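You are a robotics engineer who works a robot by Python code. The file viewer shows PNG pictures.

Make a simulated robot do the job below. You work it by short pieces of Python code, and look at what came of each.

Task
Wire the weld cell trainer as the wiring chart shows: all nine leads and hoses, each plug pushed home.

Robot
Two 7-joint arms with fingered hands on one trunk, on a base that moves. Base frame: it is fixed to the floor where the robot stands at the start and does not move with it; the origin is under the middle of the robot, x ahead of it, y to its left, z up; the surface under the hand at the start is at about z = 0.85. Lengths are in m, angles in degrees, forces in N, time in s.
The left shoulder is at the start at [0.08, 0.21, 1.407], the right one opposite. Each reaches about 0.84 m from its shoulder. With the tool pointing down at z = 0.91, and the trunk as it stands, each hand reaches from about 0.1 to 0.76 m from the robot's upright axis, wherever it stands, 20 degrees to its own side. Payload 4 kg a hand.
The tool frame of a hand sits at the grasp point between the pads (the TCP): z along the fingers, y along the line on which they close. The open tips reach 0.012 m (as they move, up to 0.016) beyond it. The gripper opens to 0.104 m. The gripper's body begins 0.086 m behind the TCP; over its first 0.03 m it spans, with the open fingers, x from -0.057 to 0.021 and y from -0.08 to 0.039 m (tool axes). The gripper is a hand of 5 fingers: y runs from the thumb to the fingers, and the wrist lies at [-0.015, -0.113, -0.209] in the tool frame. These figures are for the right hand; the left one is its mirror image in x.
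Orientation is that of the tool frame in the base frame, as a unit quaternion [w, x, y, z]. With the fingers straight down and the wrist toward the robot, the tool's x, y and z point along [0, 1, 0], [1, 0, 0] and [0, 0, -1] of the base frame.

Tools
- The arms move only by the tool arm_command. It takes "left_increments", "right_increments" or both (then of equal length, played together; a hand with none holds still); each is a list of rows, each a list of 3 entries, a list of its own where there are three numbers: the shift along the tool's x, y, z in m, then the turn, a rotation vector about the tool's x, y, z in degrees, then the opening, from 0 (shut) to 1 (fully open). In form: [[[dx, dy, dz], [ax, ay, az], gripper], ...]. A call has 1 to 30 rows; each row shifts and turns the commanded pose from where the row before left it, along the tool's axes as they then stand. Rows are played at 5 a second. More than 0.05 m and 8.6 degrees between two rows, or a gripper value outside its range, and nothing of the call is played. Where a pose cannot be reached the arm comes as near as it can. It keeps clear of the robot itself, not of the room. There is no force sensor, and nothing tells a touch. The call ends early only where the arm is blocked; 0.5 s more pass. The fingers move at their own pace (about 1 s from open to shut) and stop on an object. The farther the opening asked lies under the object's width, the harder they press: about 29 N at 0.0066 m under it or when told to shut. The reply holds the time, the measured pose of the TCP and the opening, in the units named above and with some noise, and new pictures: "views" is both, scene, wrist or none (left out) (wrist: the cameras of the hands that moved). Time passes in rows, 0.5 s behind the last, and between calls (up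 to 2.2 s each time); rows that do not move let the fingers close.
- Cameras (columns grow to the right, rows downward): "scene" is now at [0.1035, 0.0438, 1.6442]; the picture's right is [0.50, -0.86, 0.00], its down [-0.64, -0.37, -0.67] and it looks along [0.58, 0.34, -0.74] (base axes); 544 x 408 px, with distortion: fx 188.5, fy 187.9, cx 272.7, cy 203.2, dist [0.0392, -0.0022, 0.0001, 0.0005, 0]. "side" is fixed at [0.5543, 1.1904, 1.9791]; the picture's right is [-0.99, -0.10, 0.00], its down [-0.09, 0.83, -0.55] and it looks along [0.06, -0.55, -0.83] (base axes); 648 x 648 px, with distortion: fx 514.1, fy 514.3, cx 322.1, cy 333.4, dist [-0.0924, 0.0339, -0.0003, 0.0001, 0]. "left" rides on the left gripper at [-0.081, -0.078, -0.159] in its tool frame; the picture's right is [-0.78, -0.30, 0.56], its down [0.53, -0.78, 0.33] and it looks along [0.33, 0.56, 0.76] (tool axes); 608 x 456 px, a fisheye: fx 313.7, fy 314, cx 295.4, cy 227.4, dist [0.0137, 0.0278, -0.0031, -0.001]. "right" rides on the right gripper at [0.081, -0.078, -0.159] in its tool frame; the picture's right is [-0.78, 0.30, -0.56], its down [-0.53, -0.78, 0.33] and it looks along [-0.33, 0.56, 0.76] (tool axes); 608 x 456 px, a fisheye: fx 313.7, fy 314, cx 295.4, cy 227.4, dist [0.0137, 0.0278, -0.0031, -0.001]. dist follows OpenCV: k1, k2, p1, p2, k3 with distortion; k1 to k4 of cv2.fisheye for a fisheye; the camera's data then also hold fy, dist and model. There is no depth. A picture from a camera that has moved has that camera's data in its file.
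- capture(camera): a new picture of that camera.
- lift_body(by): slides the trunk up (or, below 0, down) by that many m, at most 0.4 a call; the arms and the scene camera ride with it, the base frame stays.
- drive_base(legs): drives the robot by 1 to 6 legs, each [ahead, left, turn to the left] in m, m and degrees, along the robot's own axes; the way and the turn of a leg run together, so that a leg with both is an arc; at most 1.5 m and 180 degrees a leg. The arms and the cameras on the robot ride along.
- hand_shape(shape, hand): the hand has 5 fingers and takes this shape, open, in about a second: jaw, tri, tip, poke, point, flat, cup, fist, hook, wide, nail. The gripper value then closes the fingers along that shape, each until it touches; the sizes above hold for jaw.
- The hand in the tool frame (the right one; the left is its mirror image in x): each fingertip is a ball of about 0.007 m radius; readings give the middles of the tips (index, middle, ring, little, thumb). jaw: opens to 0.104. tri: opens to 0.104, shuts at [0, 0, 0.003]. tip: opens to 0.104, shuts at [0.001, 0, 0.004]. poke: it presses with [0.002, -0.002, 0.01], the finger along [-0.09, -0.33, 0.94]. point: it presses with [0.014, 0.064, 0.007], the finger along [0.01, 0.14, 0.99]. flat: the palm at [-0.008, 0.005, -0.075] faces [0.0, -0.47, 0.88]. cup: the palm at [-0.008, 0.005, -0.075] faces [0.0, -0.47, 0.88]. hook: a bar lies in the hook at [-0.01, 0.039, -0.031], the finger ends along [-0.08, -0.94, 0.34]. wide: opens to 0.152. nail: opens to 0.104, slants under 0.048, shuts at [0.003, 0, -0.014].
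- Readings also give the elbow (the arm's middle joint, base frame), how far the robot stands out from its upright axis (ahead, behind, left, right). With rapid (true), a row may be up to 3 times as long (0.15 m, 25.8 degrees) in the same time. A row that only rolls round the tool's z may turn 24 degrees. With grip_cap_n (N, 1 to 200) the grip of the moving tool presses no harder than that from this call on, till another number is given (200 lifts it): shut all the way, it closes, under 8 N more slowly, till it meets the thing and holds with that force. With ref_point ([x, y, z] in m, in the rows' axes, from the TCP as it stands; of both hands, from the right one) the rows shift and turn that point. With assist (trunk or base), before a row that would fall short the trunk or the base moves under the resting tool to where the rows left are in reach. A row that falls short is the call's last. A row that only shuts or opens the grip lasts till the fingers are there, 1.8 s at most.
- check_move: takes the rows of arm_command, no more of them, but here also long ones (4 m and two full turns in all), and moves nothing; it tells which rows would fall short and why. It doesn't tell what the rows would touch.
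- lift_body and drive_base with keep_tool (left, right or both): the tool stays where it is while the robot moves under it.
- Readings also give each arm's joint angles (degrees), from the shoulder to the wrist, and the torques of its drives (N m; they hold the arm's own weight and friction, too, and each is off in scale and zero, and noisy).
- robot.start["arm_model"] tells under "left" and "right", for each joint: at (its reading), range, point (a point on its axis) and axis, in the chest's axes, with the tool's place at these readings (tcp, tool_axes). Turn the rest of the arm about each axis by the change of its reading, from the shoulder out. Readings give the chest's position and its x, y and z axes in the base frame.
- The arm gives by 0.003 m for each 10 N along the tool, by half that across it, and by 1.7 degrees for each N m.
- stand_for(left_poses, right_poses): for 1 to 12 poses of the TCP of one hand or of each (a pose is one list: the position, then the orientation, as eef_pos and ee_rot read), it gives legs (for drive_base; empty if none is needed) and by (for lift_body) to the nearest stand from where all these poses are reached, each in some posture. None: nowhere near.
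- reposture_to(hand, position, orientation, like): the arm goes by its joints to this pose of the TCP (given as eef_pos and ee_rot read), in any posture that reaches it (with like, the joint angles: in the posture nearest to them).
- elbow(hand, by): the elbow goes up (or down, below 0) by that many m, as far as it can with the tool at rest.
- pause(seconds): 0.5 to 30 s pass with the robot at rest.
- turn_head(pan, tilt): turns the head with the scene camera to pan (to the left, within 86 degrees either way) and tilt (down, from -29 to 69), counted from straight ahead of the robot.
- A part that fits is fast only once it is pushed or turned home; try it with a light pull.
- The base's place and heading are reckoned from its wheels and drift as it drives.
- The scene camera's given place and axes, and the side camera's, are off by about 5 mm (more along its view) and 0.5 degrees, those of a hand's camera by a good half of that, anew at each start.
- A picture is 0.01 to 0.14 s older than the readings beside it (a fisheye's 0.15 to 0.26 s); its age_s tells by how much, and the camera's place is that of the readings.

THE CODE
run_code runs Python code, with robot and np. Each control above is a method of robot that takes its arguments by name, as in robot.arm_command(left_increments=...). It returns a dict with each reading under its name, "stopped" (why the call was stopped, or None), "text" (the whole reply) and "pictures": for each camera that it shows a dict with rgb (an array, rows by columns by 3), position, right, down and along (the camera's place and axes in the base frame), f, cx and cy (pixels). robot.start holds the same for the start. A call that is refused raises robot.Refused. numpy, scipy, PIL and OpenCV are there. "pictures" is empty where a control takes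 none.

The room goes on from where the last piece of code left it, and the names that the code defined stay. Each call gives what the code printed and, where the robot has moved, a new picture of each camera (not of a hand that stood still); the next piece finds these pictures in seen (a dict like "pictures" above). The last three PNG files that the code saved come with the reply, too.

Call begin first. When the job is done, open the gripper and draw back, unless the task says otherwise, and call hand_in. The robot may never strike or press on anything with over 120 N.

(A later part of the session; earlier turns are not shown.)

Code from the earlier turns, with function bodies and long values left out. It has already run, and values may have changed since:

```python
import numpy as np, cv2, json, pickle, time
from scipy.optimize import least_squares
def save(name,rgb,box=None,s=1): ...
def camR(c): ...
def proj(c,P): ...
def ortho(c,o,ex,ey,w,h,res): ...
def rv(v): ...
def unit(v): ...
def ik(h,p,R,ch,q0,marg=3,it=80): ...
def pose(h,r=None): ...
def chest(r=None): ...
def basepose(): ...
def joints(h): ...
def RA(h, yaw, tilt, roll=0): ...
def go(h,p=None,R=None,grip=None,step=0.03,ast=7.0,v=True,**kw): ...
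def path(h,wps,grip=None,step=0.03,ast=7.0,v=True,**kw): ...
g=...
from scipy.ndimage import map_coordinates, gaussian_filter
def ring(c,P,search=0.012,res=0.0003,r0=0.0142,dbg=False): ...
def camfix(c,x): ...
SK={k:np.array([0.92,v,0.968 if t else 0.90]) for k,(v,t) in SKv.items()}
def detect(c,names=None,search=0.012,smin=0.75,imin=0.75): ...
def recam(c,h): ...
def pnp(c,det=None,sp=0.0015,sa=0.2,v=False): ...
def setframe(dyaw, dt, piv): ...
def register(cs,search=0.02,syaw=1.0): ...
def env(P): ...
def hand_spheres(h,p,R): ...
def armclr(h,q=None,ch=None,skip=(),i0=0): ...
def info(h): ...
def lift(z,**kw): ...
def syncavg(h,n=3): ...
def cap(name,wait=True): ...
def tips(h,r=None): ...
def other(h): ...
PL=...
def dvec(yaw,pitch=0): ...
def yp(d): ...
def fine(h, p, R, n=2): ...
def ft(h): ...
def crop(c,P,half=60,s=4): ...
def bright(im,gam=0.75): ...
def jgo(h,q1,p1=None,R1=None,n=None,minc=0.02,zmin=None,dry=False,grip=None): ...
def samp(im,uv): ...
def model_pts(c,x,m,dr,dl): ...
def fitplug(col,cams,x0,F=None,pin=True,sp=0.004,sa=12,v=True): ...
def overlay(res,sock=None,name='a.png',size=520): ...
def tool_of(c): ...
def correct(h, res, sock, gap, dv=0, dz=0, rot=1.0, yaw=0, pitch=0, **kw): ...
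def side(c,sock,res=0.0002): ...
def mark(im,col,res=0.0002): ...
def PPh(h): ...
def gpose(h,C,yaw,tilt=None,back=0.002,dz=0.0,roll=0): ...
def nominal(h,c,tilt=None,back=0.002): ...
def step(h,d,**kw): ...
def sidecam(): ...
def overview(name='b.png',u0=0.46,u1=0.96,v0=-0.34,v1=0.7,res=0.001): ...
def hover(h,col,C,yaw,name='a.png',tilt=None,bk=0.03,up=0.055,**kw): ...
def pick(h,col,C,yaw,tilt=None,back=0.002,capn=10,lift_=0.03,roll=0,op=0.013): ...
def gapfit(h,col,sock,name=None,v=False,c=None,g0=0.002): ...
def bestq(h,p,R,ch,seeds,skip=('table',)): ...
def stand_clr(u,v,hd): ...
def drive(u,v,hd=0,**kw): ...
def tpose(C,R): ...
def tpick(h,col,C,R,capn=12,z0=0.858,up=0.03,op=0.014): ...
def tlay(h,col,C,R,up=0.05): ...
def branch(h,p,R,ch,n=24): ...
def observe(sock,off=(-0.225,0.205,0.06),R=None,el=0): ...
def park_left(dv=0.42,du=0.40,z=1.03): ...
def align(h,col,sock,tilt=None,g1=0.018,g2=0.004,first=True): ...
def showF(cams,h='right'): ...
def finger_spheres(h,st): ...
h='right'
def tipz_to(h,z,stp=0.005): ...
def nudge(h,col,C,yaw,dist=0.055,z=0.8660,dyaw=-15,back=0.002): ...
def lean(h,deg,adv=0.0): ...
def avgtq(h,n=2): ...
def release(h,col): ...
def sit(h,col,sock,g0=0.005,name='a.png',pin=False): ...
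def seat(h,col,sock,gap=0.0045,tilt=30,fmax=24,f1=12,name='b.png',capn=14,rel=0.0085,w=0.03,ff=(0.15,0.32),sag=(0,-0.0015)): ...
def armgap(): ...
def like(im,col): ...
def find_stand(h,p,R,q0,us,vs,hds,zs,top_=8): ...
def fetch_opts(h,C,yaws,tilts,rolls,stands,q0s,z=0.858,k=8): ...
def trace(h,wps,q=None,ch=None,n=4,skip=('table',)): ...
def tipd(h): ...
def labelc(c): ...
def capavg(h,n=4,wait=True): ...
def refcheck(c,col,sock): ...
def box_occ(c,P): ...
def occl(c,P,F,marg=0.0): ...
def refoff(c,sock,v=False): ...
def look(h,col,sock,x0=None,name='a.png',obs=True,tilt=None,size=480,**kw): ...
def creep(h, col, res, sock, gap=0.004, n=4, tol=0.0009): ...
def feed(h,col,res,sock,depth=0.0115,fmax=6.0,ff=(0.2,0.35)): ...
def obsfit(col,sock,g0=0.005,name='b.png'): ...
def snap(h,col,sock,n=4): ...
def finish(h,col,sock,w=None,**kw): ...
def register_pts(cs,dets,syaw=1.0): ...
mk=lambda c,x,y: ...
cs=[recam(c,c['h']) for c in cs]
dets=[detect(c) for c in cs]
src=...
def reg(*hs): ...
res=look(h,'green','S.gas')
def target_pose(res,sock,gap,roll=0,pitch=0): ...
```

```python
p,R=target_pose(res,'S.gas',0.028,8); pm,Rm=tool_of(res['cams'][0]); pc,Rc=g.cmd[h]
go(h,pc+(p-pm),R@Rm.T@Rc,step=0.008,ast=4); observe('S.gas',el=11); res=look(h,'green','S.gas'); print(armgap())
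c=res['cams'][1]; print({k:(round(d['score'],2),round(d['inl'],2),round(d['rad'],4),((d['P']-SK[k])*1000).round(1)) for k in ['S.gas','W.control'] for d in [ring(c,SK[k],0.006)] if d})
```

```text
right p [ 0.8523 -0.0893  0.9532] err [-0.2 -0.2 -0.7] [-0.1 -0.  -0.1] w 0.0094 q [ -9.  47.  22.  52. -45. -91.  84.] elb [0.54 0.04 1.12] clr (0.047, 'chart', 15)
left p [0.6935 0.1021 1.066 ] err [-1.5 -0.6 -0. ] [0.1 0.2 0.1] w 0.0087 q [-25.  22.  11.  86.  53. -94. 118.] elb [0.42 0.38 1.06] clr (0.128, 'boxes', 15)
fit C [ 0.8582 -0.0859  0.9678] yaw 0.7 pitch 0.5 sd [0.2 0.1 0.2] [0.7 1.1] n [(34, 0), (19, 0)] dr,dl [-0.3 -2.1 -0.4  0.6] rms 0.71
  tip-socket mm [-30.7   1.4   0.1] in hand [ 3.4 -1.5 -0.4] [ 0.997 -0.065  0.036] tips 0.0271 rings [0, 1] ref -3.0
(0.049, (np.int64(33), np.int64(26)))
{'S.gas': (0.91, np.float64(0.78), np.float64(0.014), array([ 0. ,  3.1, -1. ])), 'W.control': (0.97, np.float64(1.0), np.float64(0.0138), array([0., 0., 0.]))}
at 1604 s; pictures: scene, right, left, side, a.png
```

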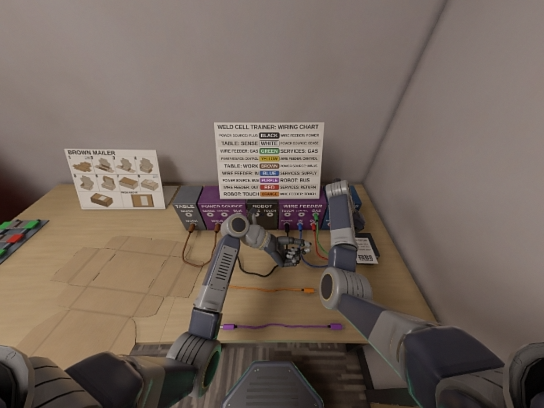

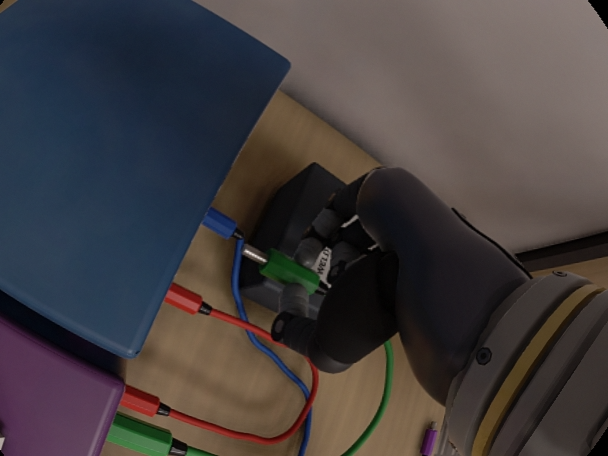

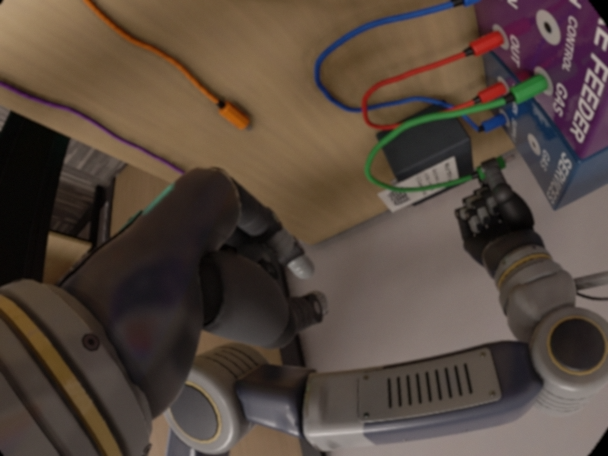

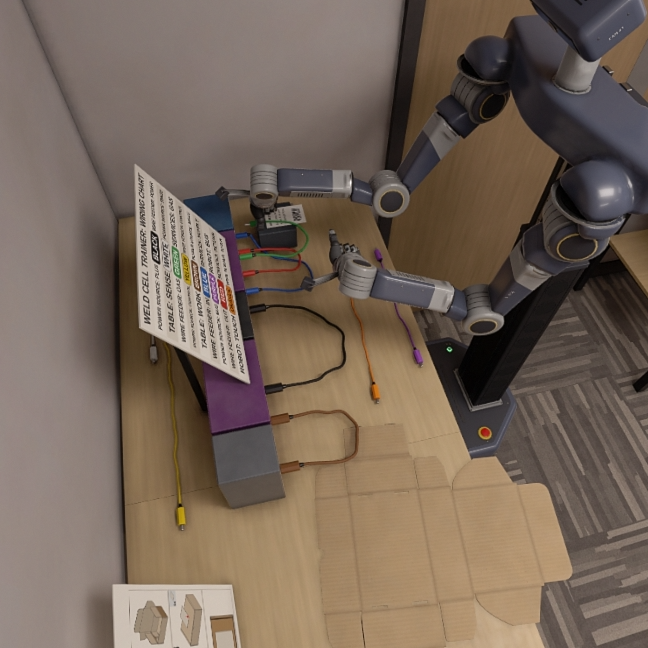

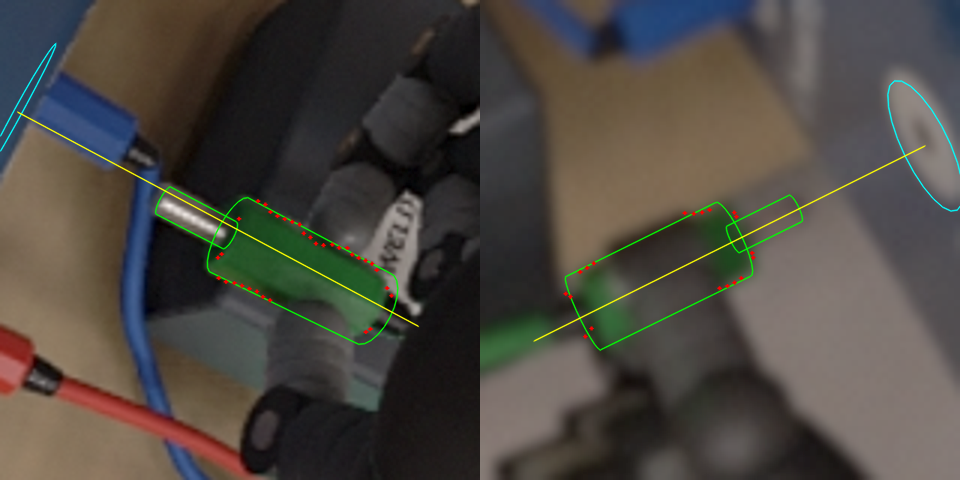

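```python
src='''
def marks(c,near=None,dv=0.22):
    out=[]; Fs=[]; 
    for hh in('left','right'):
        C2,r2=hand_spheres(hh,*pose(hh,c['st'])); Fs.append((C2[:15],r2[:15])); t=tips(hh,c['st']); Fs.append((t,np.full(5,0.012)))
    Fs.append(finger_spheres('right',c['st'])); F=(np.vstack([f[0] for f in Fs]),np.concatenate([f[1] for f in Fs]))
    for k,col in g.seated.items():
        if near and abs(SK[k][1]-SK[near][1])>dv: continue
        m=PL[col]; C=SK[k]-[m['L']/2+0.0004,0,0]; uv=proj(c,C)
        if not(15<uv[0]<593 and 15<uv[1]<441): continue
        try: r=fitplug(col,[c],np.r_[C,0,0],F,pin=False,v=False,sp=np.array([0.002,0.003,0.003]),sa=0.7)
        except Exception: continue
        U,nn,wt,K=r['obs'][0]; x=np.r_[r['x']]; P,_,_=model_pts(c,x,m,-0.0003,-0.0003); rs=((proj(c,P)-U)*nn).sum(1); ok=(wt>0)&(K==0)
        a,b=ok[0:38:2],ok[1:38:2]; both=np.nonzero(a&b)[0]
        if len(both)<5: continue
        wd=rs[2*both]+rs[2*both+1]; ppm=c['f']/np.linalg.norm(C-c['position']); good=both[np.abs(wd)<0.0022*ppm]
        if len(good)<5: continue
        mid=(U[2*good]+U[2*good+1])/2; tt=np.linspace(-1,1,19)[good]*(m['L']/2-0.0024)
        out.append((k,C+tt.mean()*np.array([1.,0,0]),mid.mean(0),unit(nn[2*good].mean(0)),len(good)))
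    return out
def pnp2(c,near=None,sp=0.0018,sa=0.18,v=False,imin=0.6):
    det=detect(c,[k for k in SK if k not in g.seated],search=0.008,imin=imin); c1=pnp(c,det,sp=sp,sa=sa) if det else c; mk=marks(c1,near); ks=list(det)
    if not ks and not mk: c=dict(c); c['det']={}; c['mk']=[]; return c
    def f(x):
        cc=camfix(c,x); o=[]
        for k in ks: o.append((proj(cc,SK[k])-det[k]['uv'])/(0.12 if det[k]['inl']>0.8 else 0.2))
        for k,P,uv,n,cnt in mk: o.append([(proj(cc,P)-uv)@n/0.3])
        return np.r_[np.concatenate(o),x/([sp]*3+[sa]*3)]
    s=least_squares(f,np.zeros(6),x_scale=[.001]*3+[.1]*3,loss='soft_l1',f_scale=2); cc=camfix(c,s.x); cc['det']=det; cc['mk']=mk
    if v: print('pnp2',ks,[m[0] for m in mk],'res',s.fun[:-6].round(1),'dp',((cc['position']-c['position'])*1000).round(1),'da',(camR(c)@s.x[3:]).round(2))
    return cc
'''
open('lib36.py','w').write(src); exec(src)
cr=pnp2(cap('right'),'S.gas',sp=0.004,v=True); cl=pnp2(cap('left'),'S.gas',sp=0.004,v=True)
```

```text
pnp2 [] ['S.supply', 'S.return', 'W.out'] res [-1.3  2.9 -0.7] dp [-2.6  3.2  5. ] da [-0.08  0.03 -0.01]
pnp2 ['W.control', 'S.gas'] [] res [-0.1 -0.1  0.3  0.3] dp [-3.4  4.8  1.9] da [-0.17  0.01  0.06]
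at 1605 s; pictures: scene, side
```

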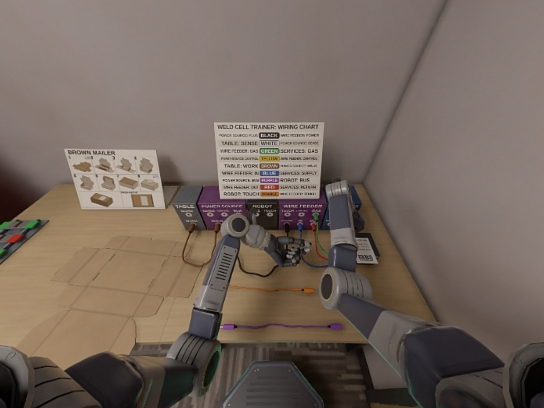

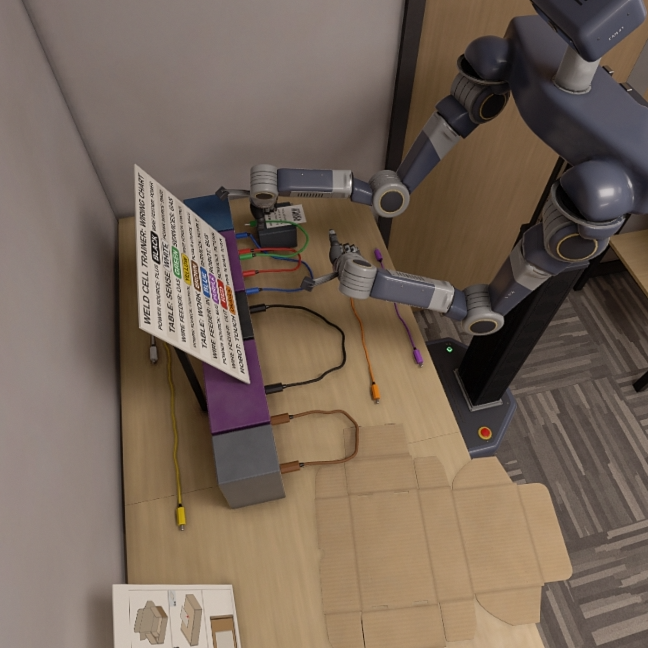

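```python
setframe(0,np.array([-0.003,0.004,0.0037]),np.array([0.92,-0.05,0.93])); print(g.t)
src='''
def look(h,col,sock,x0=None,name='a.png',obs=True,tilt=None,size=480,**kw):
    c0=cap(h); cams=[pnp2(c0,sock)]; g.off=tool_of(cams[0])[0]-tool_of(c0)[0]
    if obs: cams.append(pnp2(cap(other(h),False),sock))
    c=cams[0]
    if x0 is None:
        if g.inhand is not None:
            p,R=tool_of(c); x0=np.r_[p+R@g.inhand[0],yp(R@g.inhand[1])]
        else: x0=nominal(h,c,tilt)
    res=fitplug(col,cams,x0,finger_spheres(h,c['st']),**kw); p,R=tool_of(c); g.inhand=((res['C']-p)@R,res['d']@R)
    print('  tip-socket mm',((res['tip']-SK[sock])*1000).round(1),'yp',res['x'][3:].round(1),'in hand',((g.inhand[0]-PPh(h))*1000).round(1),g.inhand[1].round(3),'tips',tipd(h),'rings/marks',[(len(x['det']),len(x['mk'])) for x in cams],'off',(g.off*1000).round(1))
    if name: overlay(res,sock,name,size)
    if tipd(h)<0.018: raise RuntimeError('plug lost?')
    return res
def obsfit(col,sock,g0=0.005,name='b.png'):
    c=pnp2(cap('left'),sock); m=PL[col]
    r=fitplug(col,[c],np.r_[SK[sock]-[m['L']/2+g0,0,0],0,0],finger_spheres(h,c['st']),pin=False,sp=np.array([0.005,0.0005,0.003]),sa=4,v=False)
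    fr=r['C']+r['d']*m['L']/2-SK[sock]; print('  obs front',(fr*1000).round(1),'pitch',r['x'][4].round(1)); overlay(r,sock,name,480); return -fr[0],r
'''
open('lib37.py','w').write(src); exec(src)
res=look(h,'green','S.gas',name=None)
correct(h,res,'S.gas',0.018,rot=0.5,v=False); res=look(h,'green','S.gas',name='b.png')
res=creep(h,'green',res,'S.gas',gap=0.009); info(h)
```

```text
[ 0.0265 -0.0088  0.0004]
fit C [ 0.8558 -0.0866  0.97  ] yaw -0.1 pitch -0.4 sd [0.2 0.1 0.2] [0.7 1.1] n [(26, 0), (18, 0)] dr,dl [ 0.1 -0.3 -0.2  0.9] rms 0.45
  tip-socket mm [-33.1   0.4   1.8] yp [-0.1 -0.4] in hand [ 4.7 -0.8  1.6] [ 0.998 -0.051  0.048] tips 0.0261 rings/marks [(0, 4), (2, 0)] off [-0.8 -1.1  0.6]
correct: turn 0.2 shift [15.2 -0.4 -1.9]
fit C [ 0.8726 -0.0848  0.9689] yaw 0.9 pitch 3.6 sd [0.2 0.1 0.2] [0.7 1.2] n [(26, 0), (17, 0)] dr,dl [ 0.3 -0.1 -0.7 -0.7] rms 0.41
  tip-socket mm [-16.3   2.7   2.9] yp [0.9 3.6] in hand [ 5.1 -0.8 -0.2] [ 0.997 -0.076 -0.018] tips 0.0261 rings/marks [(0, 0), (2, 0)] off [0. 0. 0.]
  tip-socket mm [-9.7 -2.2 -0.5] yp [-2.4  1.6] in hand [ 5.6 -1.1  0.1] [ 1.    -0.014  0.01 ] tips 0.0261 rings/marks [(0, 0), (2, 0)] off [0. 0. 0.]
  tip-socket mm [-9.3 -0.4 -1.5] yp [-2.   0.7] in hand [ 5.6 -0.7  0.7] [ 0.999 -0.02   0.026] tips 0.0261 rings/marks [(0, 0), (1, 0)] off [0. 0. 0.]
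  tip-socket mm [-9.4  1.7  0.7] yp [-0.9  0.6] in hand [ 5.5 -1.1 -0.3] [ 0.999 -0.039  0.03 ] tips 0.0261 rings/marks [(0, 0), (2, 0)] off [0. 0. 0.]
  tip-socket mm [-9.4 -2.3 -1.5] yp [-3.2  0.4] in hand [ 6.2 -1.5 -0.5] [1.    0.003 0.028] tips 0.0261 rings/marks [(0, 0), (2, 0)] off [0. 0. 0.]
right p [ 0.8708 -0.0877  0.9515] err [-1.2 -0.8 -3. ] [-0.1  0.1 -0.2] w 0.0095 q [ -7.  51.  21.  43. -46. -88.  86.] elb [0.56 0.05 1.15] clr (0.033, 'chart', 15)
at 1612 s; pictures: scene, right, side, b.png, a.png
```

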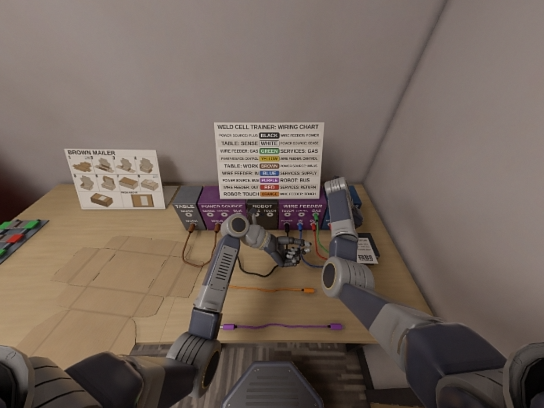

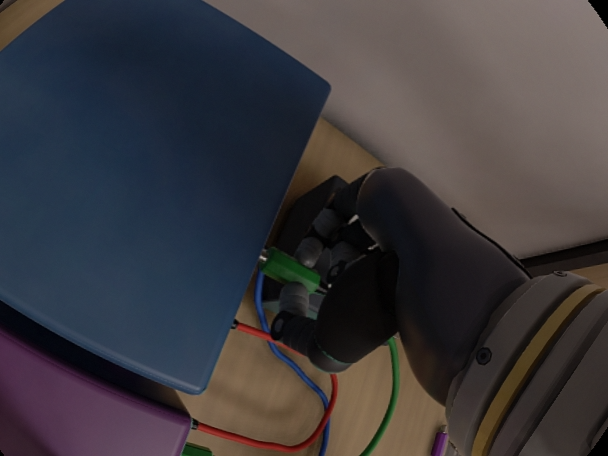

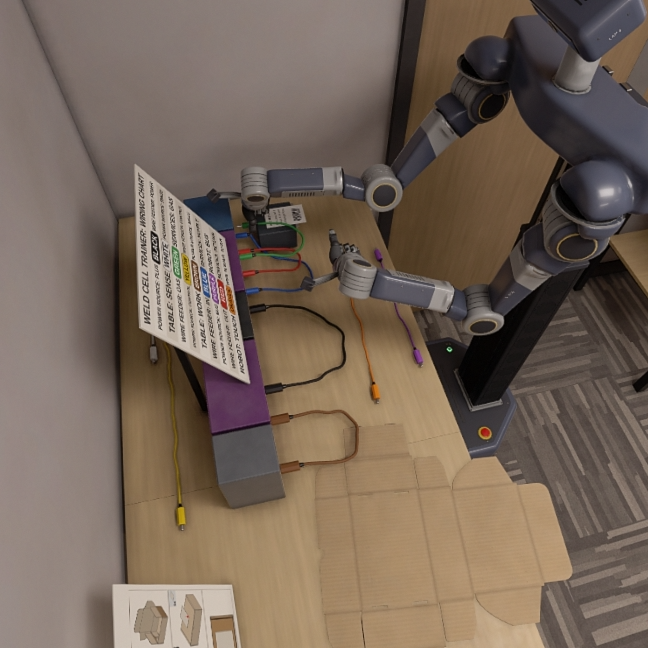

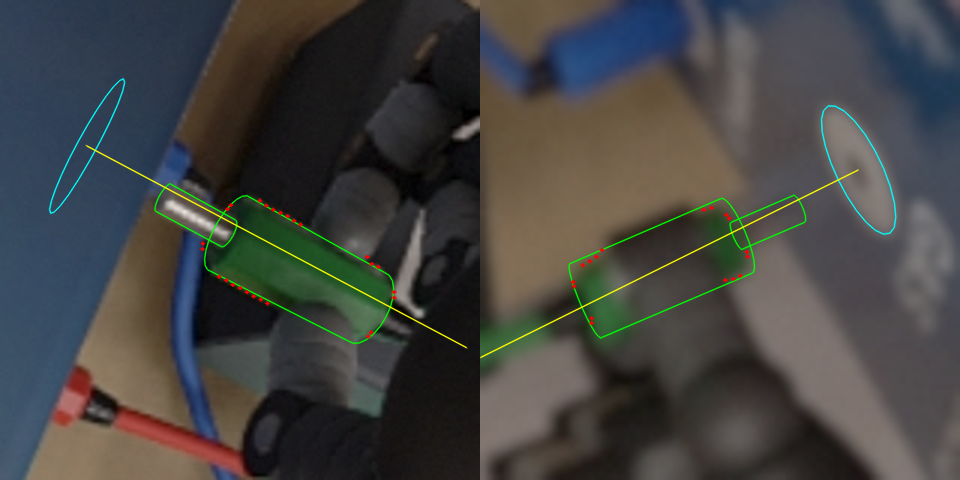

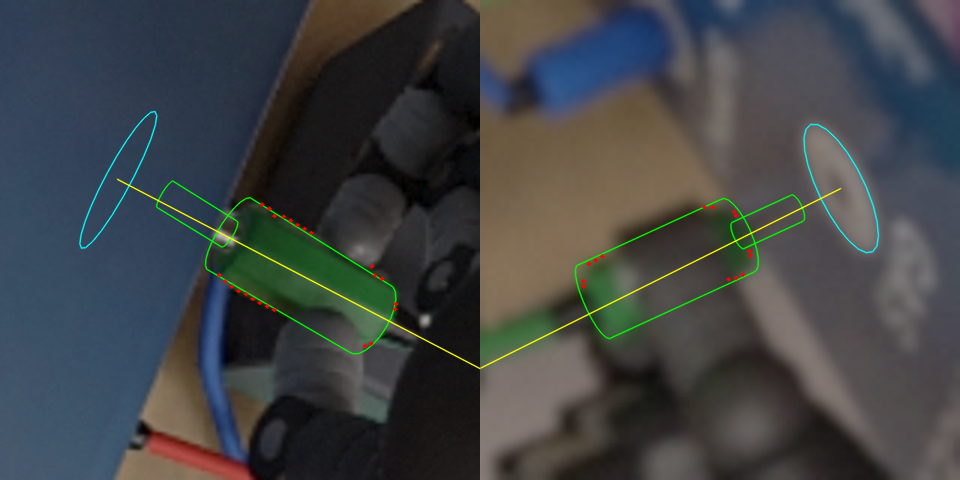

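```python
res['tip']=np.array([res['tip'][0],SK['S.gas'][1]-0.0013,SK['S.gas'][2]-0.0005])
d=feed(h,'green',res,'S.gas',depth=0.0095); info(h); obsfit('green','S.gas',g0=max(0.004,0.014-d));
```

```text
feed [(-5.5, 1.1, 1.6, 0.0), (-2.4, 1.3, 1.8, 0.2), (-2.5, 1.6, 2.0, 0.1), (0.3, 1.5, 1.3, -0.3), (1.3, 1.2, 2.0, 0.2), (3.7, 0.1, 0.8, 1.4), (3.6, -0.2, 1.3, 1.8), (6.1, -1.5, 1.3, 2.2), (8.3, -0.7, 2.7, 2.9), (7.6, 0.6, 2.5, 3.5), (9.1, 1.0, 2.2, 5.6), (9.0, -0.5, 2.9, 6.5)] 0.0244
right p [ 0.8893 -0.0867  0.955 ] err [-5.4 -2.1 -2.3] [-0.1  0.3 -0.4] w 0.0089 q [ -5.  57.  21.  33. -47. -85.  90.] elb [0.58 0.04 1.17] clr (0.024, 'chart', 15)
  obs front [-2.8  0.  -0. ] pitch -0.8
at 1621 s; pictures: scene, right, side, b.png
```

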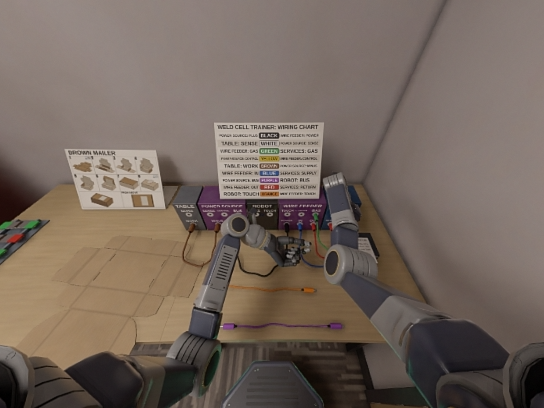

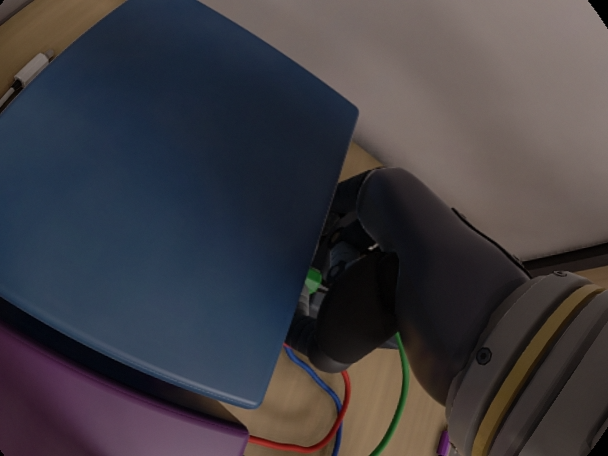

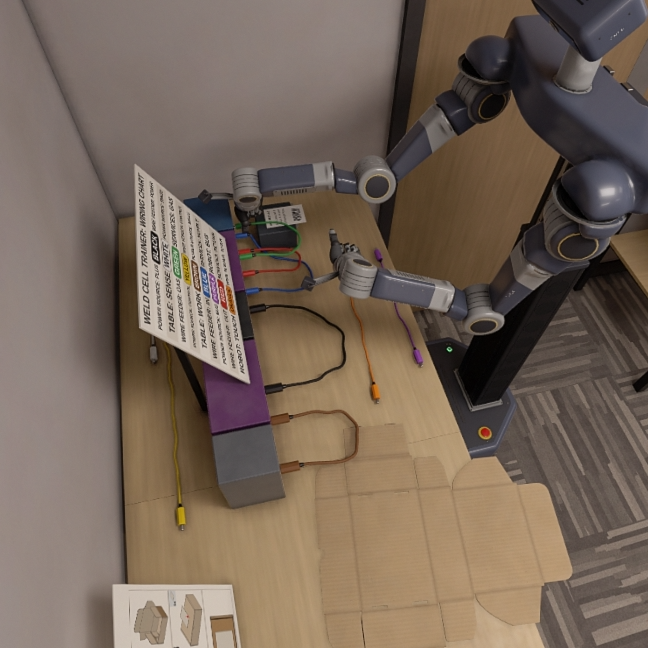

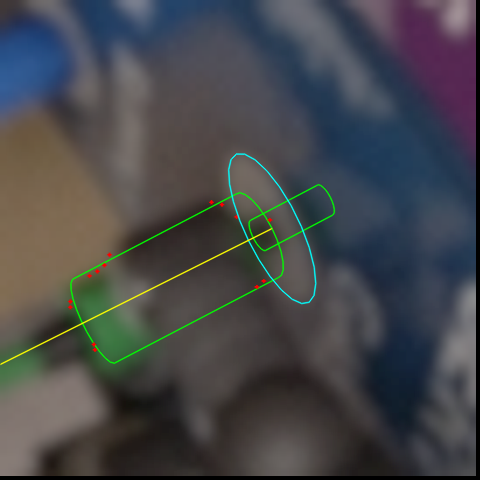

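```python
print(armclr(h,skip=('table',))); gl=snap(h,'green','S.gas',3); info(h)
if gl<0.006: finish(h,'green','S.gas')
```

```text
(0.009, 'boxes', 5)
  obs front [-3.3  0.5 -1.7] pitch -4.1
  +F [0.9 0.1 1.4] 0.0245
  obs front [-1.   0.5 -2. ] pitch -4.6
  +F [-0.2 -1.7 -0.2] 0.0242
right p [ 0.8947 -0.0842  0.9561] err [-3.4  0.4 -1.6] [-0.1  0.3 -0.3] w 0.0091 q [ -5.  58.  20.  31. -47. -85.  90.] elb [0.58 0.04 1.17] clr (0.022, 'chart', 15)
fit C [ 0.9005 -0.0848  0.9688] yaw 1.2 pitch 2.2 sd [0.1 0.1 0.1] [0.5 0.8] n [(46, 0), (46, 0)] dr,dl [-0.3 -0.9 -0.5 -0.7] rms 0.47
  front [-2.7  2.6  1.4] tail [-36.4   1.9   0.1]
push dp [ 3.3 -1.7  0.8] cmd [8.  0.7 1.5] F [4.3 1.9 3.2] gap 1.5
push dp [ 3.6 -1.8  0.8] cmd [10.   1.   2.2] F [5.9 2.3 5. ] gap 1.2
push dp [ 3. -1. -0.] cmd [12.   1.1  2.3] F [8.9 3.2 6.7] gap 1.8
push dp [ 3.1 -0.9 -0.2] cmd [14.   1.4  2.9] F [10.1  3.1  8. ] gap 1.8
push dp [ 3.1 -1.1 -0. ] cmd [16.   1.7  3.6] F [11.3  3.8 10.9] gap 1.3
end dp [ 3.1 -1.  -0.1] cmd [18.   1.7  3.6] F [13.2  4.5 11.8] gap 1.2 w 0.0035 0.0042
gap pushed 1.2 after 1.2
at 1654 s; pictures: scene, right, side, a.png, b.png
```

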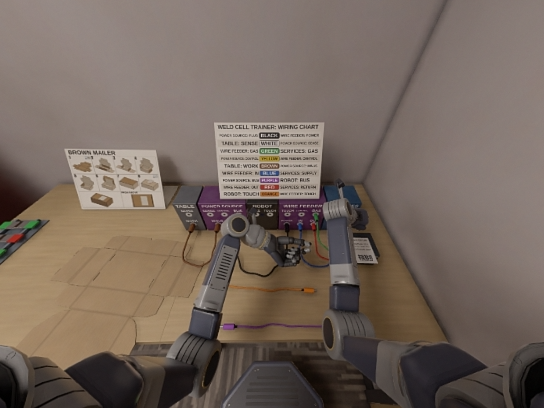

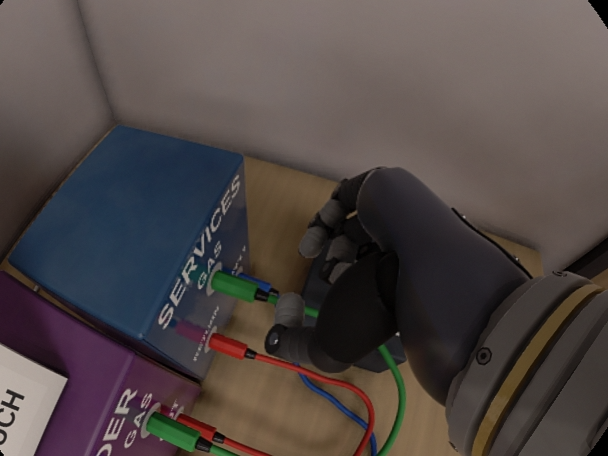

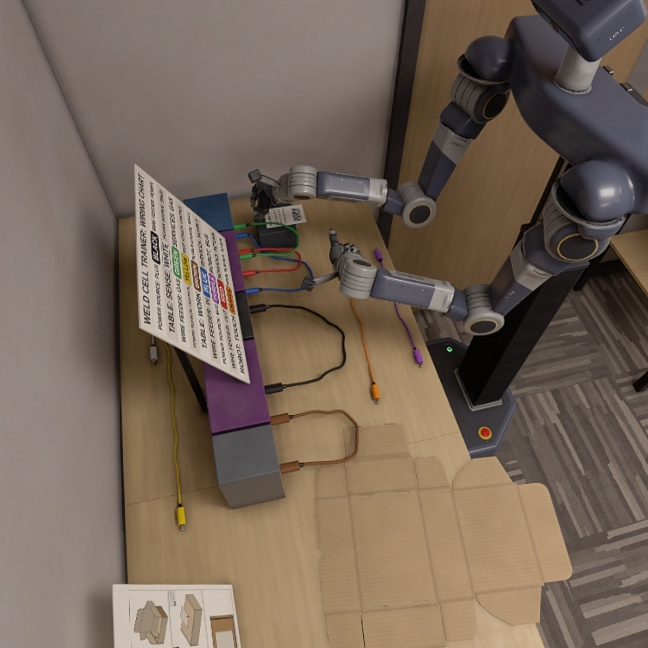

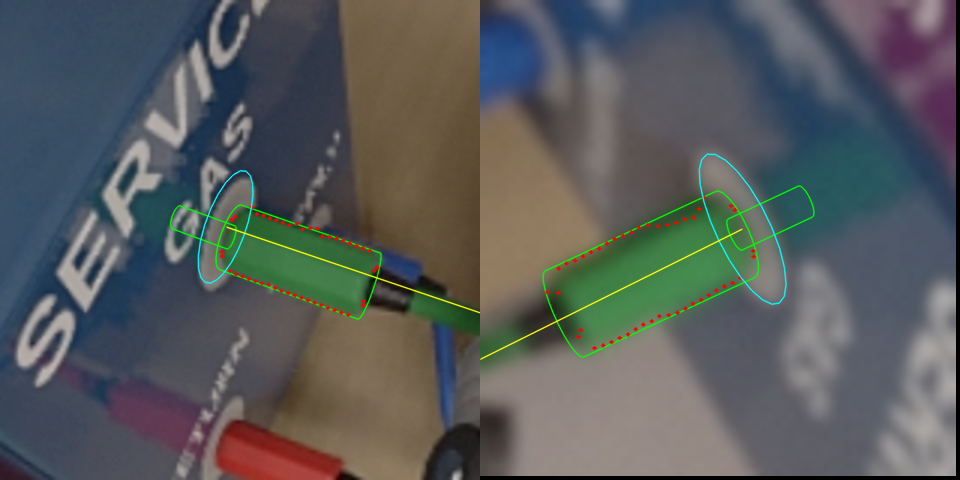

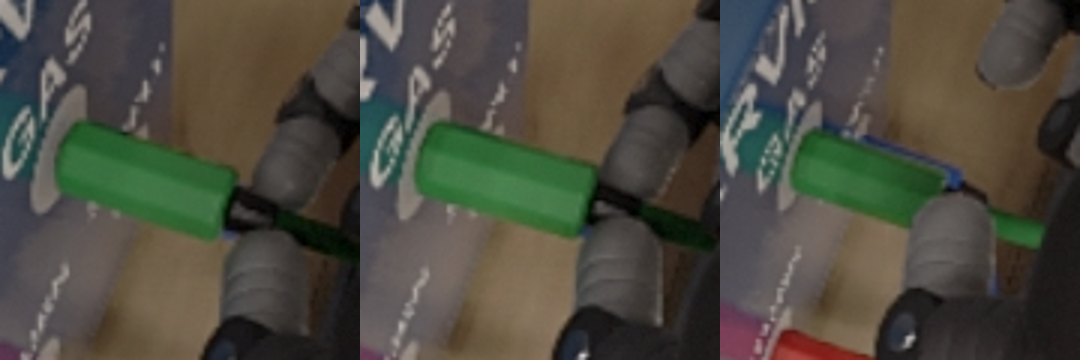

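```python
src='''
def ring(c,P,search=0.012,res=0.0003,r0=0.0142,dbg=False,col=None):
    P=np.asarray(P,float); uv=proj(c,P); Hh,Ww=c['rgb'].shape[:2]; O=np.asarray(c['position'])
    if not(8<uv[0]<Ww-8 and 8<uv[1]<Hh-8) or O[0]>0.912 or (P-O)@np.asarray(c['along'])<0.02: return None
    half=0.02+search
    im=ortho(c,P+[0,half,half],[0,-1,0],[0,0,-1],2*half,2*half,res).astype(np.float32)
    gr=im.min(2)
    m=int(0.018/res); yy,xx=np.mgrid[-m:m+1,-m:m+1]; rr=np.hypot(xx,yy)*res
    def hid(x,y):
        if col is None: return np.zeros(np.shape(x),bool)
        w=(O-P); w=w/(-w[0]); dv,dz=-x*res,-y*res; L=PL[col]['L']+0.006; r=PL[col]['r']+0.0012
        t=np.clip(-(dv*w[1]+dz*w[2])/(w[1]**2+w[2]**2+1e-9),0,L); return np.hypot(dv+t*w[1],dz+t*w[2])<r
    tpl=((rr<r0)&(rr>(0.004 if col is None else 0))).astype(np.float32); tpl=cv2.GaussianBlur(tpl,(0,0),2)
    if col is None: sc=cv2.matchTemplate(gr,tpl,cv2.TM_CCOEFF_NORMED)
    else:
        mk=hid(xx,yy); tp=tpl.copy(); tp[mk]=0.0 if col!='white' else 0.9
        sc=cv2.matchTemplate(gr,tpl,cv2.TM_CCOEFF_NORMED,mask=(~mk).astype(np.float32)); sc=np.nan_to_num(sc,nan=0,posinf=0,neginf=0); sc[sc>1.001]=0
    _,mx,_,loc=cv2.minMaxLoc(sc)
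    cx,cy=loc[0]+m,loc[1]+m
    grs=gaussian_filter(gr,1.0)
    an=np.linspace(0,2*np.pi,72,endpoint=False); rs=np.arange((r0-(0.0035 if col is None else 0.0025))/res,(r0+0.0035)/res,0.5)
    vis=~hid(np.cos(an)*0.0137/res,np.sin(an)*0.0137/res)
    if vis.sum()<36: return None
    for it in range(2):
        pr=map_coordinates(grs,[cy+np.outer(np.sin(an),rs),cx+np.outer(np.cos(an),rs)],order=1)
        d=-np.gradient(pr,axis=1); d=np.maximum(d-0.5*d.max(1,keepdims=True),0)
        re=(d*rs).sum(1)/(d.sum(1)+1e-9); ct=pr[:,:8].max(1)-pr[:,-1] if col else pr[:,0]-pr[:,-1]; ok=(ct>0.5*np.median(ct[vis]))&vis
        if ok.sum()<25: return None
        X=cx+re*np.cos(an);Y=cy+re*np.sin(an)
        s=least_squares(lambda z:np.r_[(np.hypot(X-z[0],Y-z[1])-z[2])[ok],[(z[2]-0.0138/res)*(3 if col else 0)]],[cx,cy,r0/res],loss='cauchy',f_scale=1.0)
        cx,cy,rad=s.x
    inl=(np.abs(s.fun[:-1])<2).sum()/vis.sum()
    Q=P+[0,half-cx*res,half-cy*res]
    return dict(P=Q,uv=proj(c,Q),score=mx,inl=inl*(0.95 if col else 1),rad=rad*res,im=im if dbg else None)
def detect(c,names=None,search=0.012,smin=0.75,imin=0.75):
    o={}
    for k in (names or SK):
        col=g.seated.get(k,getattr(g,'part',{}).get(k)); d=ring(c,SK[k],search,col=col)
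        if d and d['score']>smin and d['inl']>imin and abs(d['rad']-0.0137)<0.0012: o[k]=d
    return o
def pnp2(c,near=None,sp=0.0018,sa=0.18,v=False,imin=0.62):
    det=detect(c,search=0.008,imin=imin); c1=pnp(c,det,sp=sp,sa=sa) if det else c; mk=marks(c1,near) if len(det)<4 else []; ks=list(det)
    if not ks and not mk: c=dict(c); c['det']={}; c['mk']=[]; return c
    def f(x):
        cc=camfix(c,x); o=[]
        for k in ks: o.append((proj(cc,SK[k])-det[k]['uv'])/(0.12 if det[k]['inl']>0.8 and k not in g.seated else 0.22))
        for k,P,uv,n,cnt in mk: o.append([(proj(cc,P)-uv)@n/0.3])
        return np.r_[np.concatenate(o),x/([sp]*3+[sa]*3)]
    s=least_squares(f,np.zeros(6),x_scale=[.001]*3+[.1]*3,loss='soft_l1',f_scale=2); cc=camfix(c,s.x); cc['det']=det; cc['mk']=mk
    if v: print('pnp2',ks,[m[0] for m in mk],'res',s.fun[:-6].round(1),'dp',((cc['position']-c['position'])*1000).round(1),'da',(camR(c)@s.x[3:]).round(2))
    return cc
'''
open('lib38.py','w').write(src); exec(src); print(g.seated)
for hh in('right','left'):
    c=cap(hh); print(hh,{k:(round(d['score'],2),round(float(d['inl']),2),((d['P']-SK[k])*1000).round(1)[1:]) for k in SK for d in [ring(c,SK[k],0.01,col=g.seated.get(k))] if d}); pnp2(c,v=True)
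print(gapfit(h,'green','S.gas','a.png')[0])
```

```text
{'S.supply': 'blue', 'W.in': 'blue', 'S.return': 'red', 'W.out': 'red', 'P.plus': 'black', 'W.power': 'black', 'T.work': 'brown', 'P.minus': 'brown', 'W.gas': 'green', 'S.gas': 'green'}
right {'W.gas': (0.86, 0.85, array([ 1.9, -6. ])), 'W.out': (0.55, 0.39, array([-14.4,   9. ])), 'S.gas': (0.87, 0.92, array([-1.5, -5.9])), 'S.return': (0.9, 0.69, array([-0.7, -8.3])), 'S.supply': (0.48, 0.34, array([-12.1,  11.3]))}
pnp2 ['W.gas', 'S.gas', 'S.return'] ['S.return', 'W.gas', 'S.gas'] res [-0.4  0.4 -0.1  0.5 -0.2  0.5 -0.  -1.3 -1. ] dp [ 1.8 -1.2 -0.6] da [ 0.05 -0.05  0.03]
left {'W.control': (0.98, 1.0, array([-0.8,  1. ])), 'W.gas': (0.76, 0.78, array([-0.2,  1.1])), 'W.out': (0.89, 0.68, array([-0.4,  0.7])), 'S.gas': (0.81, 0.66, array([-1. ,  0.6])), 'S.return': (0.63, 0.5, array([0.1, 0.4])), 'S.supply': (0.78, 0.52, array([ 0. , -0.2]))}
pnp2 ['W.control', 'W.gas', 'W.out', 'S.gas'] [] res [ 0.1 -0.6 -0.9  0.7  0.6  0.9  0.2 -0.3] dp [ 0.1  0.9 -1.4] da [-0.12  0.01 -0.01]
-0.3
at 1655 s; pictures: scene, side, a.png
```

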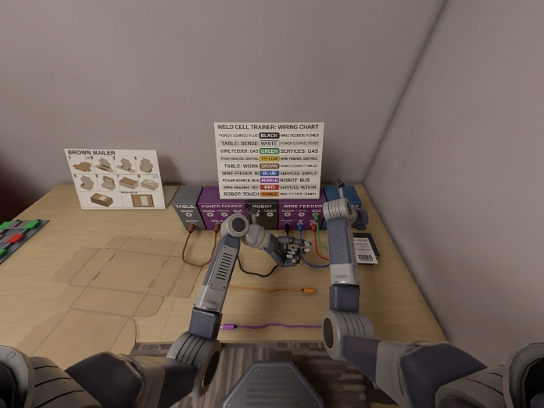

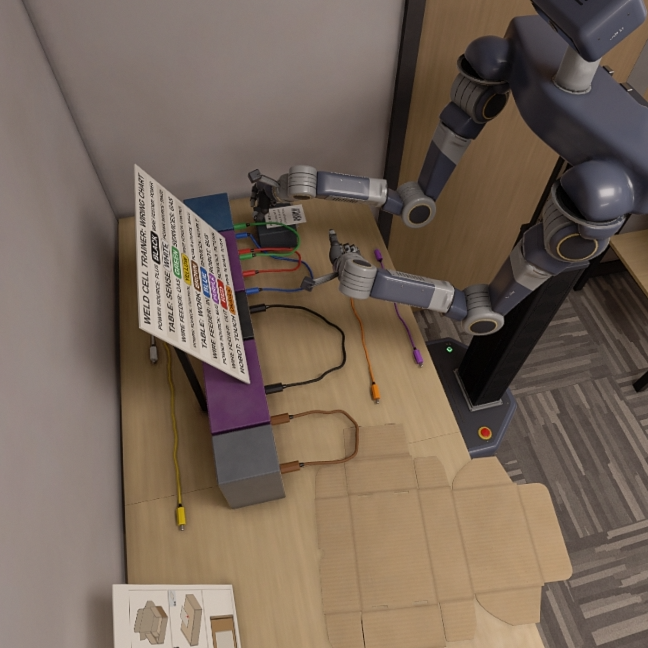

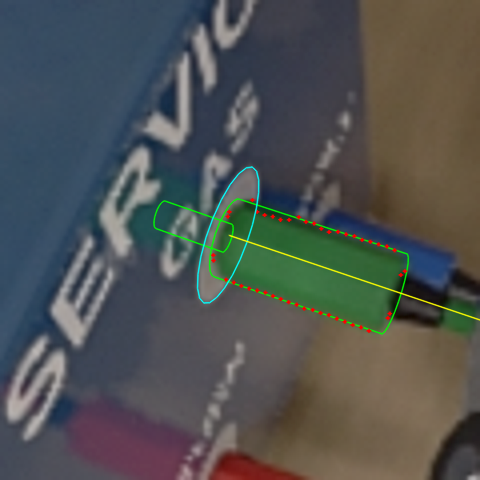

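```python
go(h,g.cmd[h][0]+[-0.05,0,0.04],v=False); park_left(dv=0.36,du=0.38,z=1.09); go(h,[0.69,-0.02,1.07],RA(h,-20,22),v=False)
drive(0.25,0.48,22); lift(1.31); reg('right'); syncavg(h,2); info(h)
ph,Rh=gpose(h,[0.637,0.08,0.858],-93,28,0.03,0.07)
wps=[([0.71,0.20,1.01],RA(h,-45,25)),([0.65,0.12,0.97],RA(h,-85,28)),(ph,Rh)]
w=trace(h,wps,skip=()); print(w); assert w[0]>0.03
path(h,wps,step=0.025,ast=6)
fp=hover(h,'orange',[0.637,0.08],-93,tilt=28)
```

```text
way: clearance (0.148, 'boxes', 1) to other arm 0.1 lowest 1.078
left p [0.6315 0.581  1.0902] err [-0.6  0.3  0.2] [ 0.   0.2 -0.1] w 0.0087 q [  29.   15.   16.  125.   19. -108.  -11.] elb [0.39 0.45 1.05] clr (0.163, 'table', 23)
base [ 0.2487  0.4853 22.3948] (0.042, 'leg') []
chest [0.2554 0.4866 1.3115] []
register n [9] shift mm [ -1.5 -11.3  -0.2] yaw -0.51 rms 0.05
register n [8] shift mm [-0. -0. -0.] yaw -0.01 rms 0.06
base [ 0.2492  0.4802 21.8674]
right p [0.7474 0.4165 1.0317] err [-0. -0.  0.] [-0. -0. -0.] w 0.0257 q [ -44.   25.   31.  105.  -63. -115.   98.] elb [0.44 0.42 1.03] clr (0.124, 'table', 23)
   [0.71 0.2  1.01] [ -33.   28.   61.  105.  -75. -109.  108.] 0.0002 (0.13, 'table', 23)
   [0.65 0.12 0.97] [ -14.   35.   68.   92.  -80. -110.  133.] 0.0 (0.099, 'table', 29)
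   [0.637 0.106 0.914] [  -9.   34.   73.   82.  -76. -107.  144.] 0.0 (0.043, 'table', 29)
(0.043, 'table', 29)
right p [0.6398 0.1067 0.914 ] err [ 2.5  0.5 -0.4] [-0.1 -0.   0.3] w 0.0257 q [-11.  42.  84.  82. -86. -98. 142.] elb [0.57 0.44 1.09] clr (0.104, 'boxes', 14)
right p [0.6407 0.1064 0.8988] err [ 3.3  0.2 -0.6] [-0.1 -0.1  0.2] w 0.0296 q [-11.  41.  85.  80. -85. -97. 144.] elb [0.56 0.44 1.08] clr (0.1, 'boxes', 14)
orange at [0.6405 0.0825 0.858 ] yaw -92.0 len 38.4 wid 21.3
at 1676 s; pictures: scene, right, left, side, a.png
```

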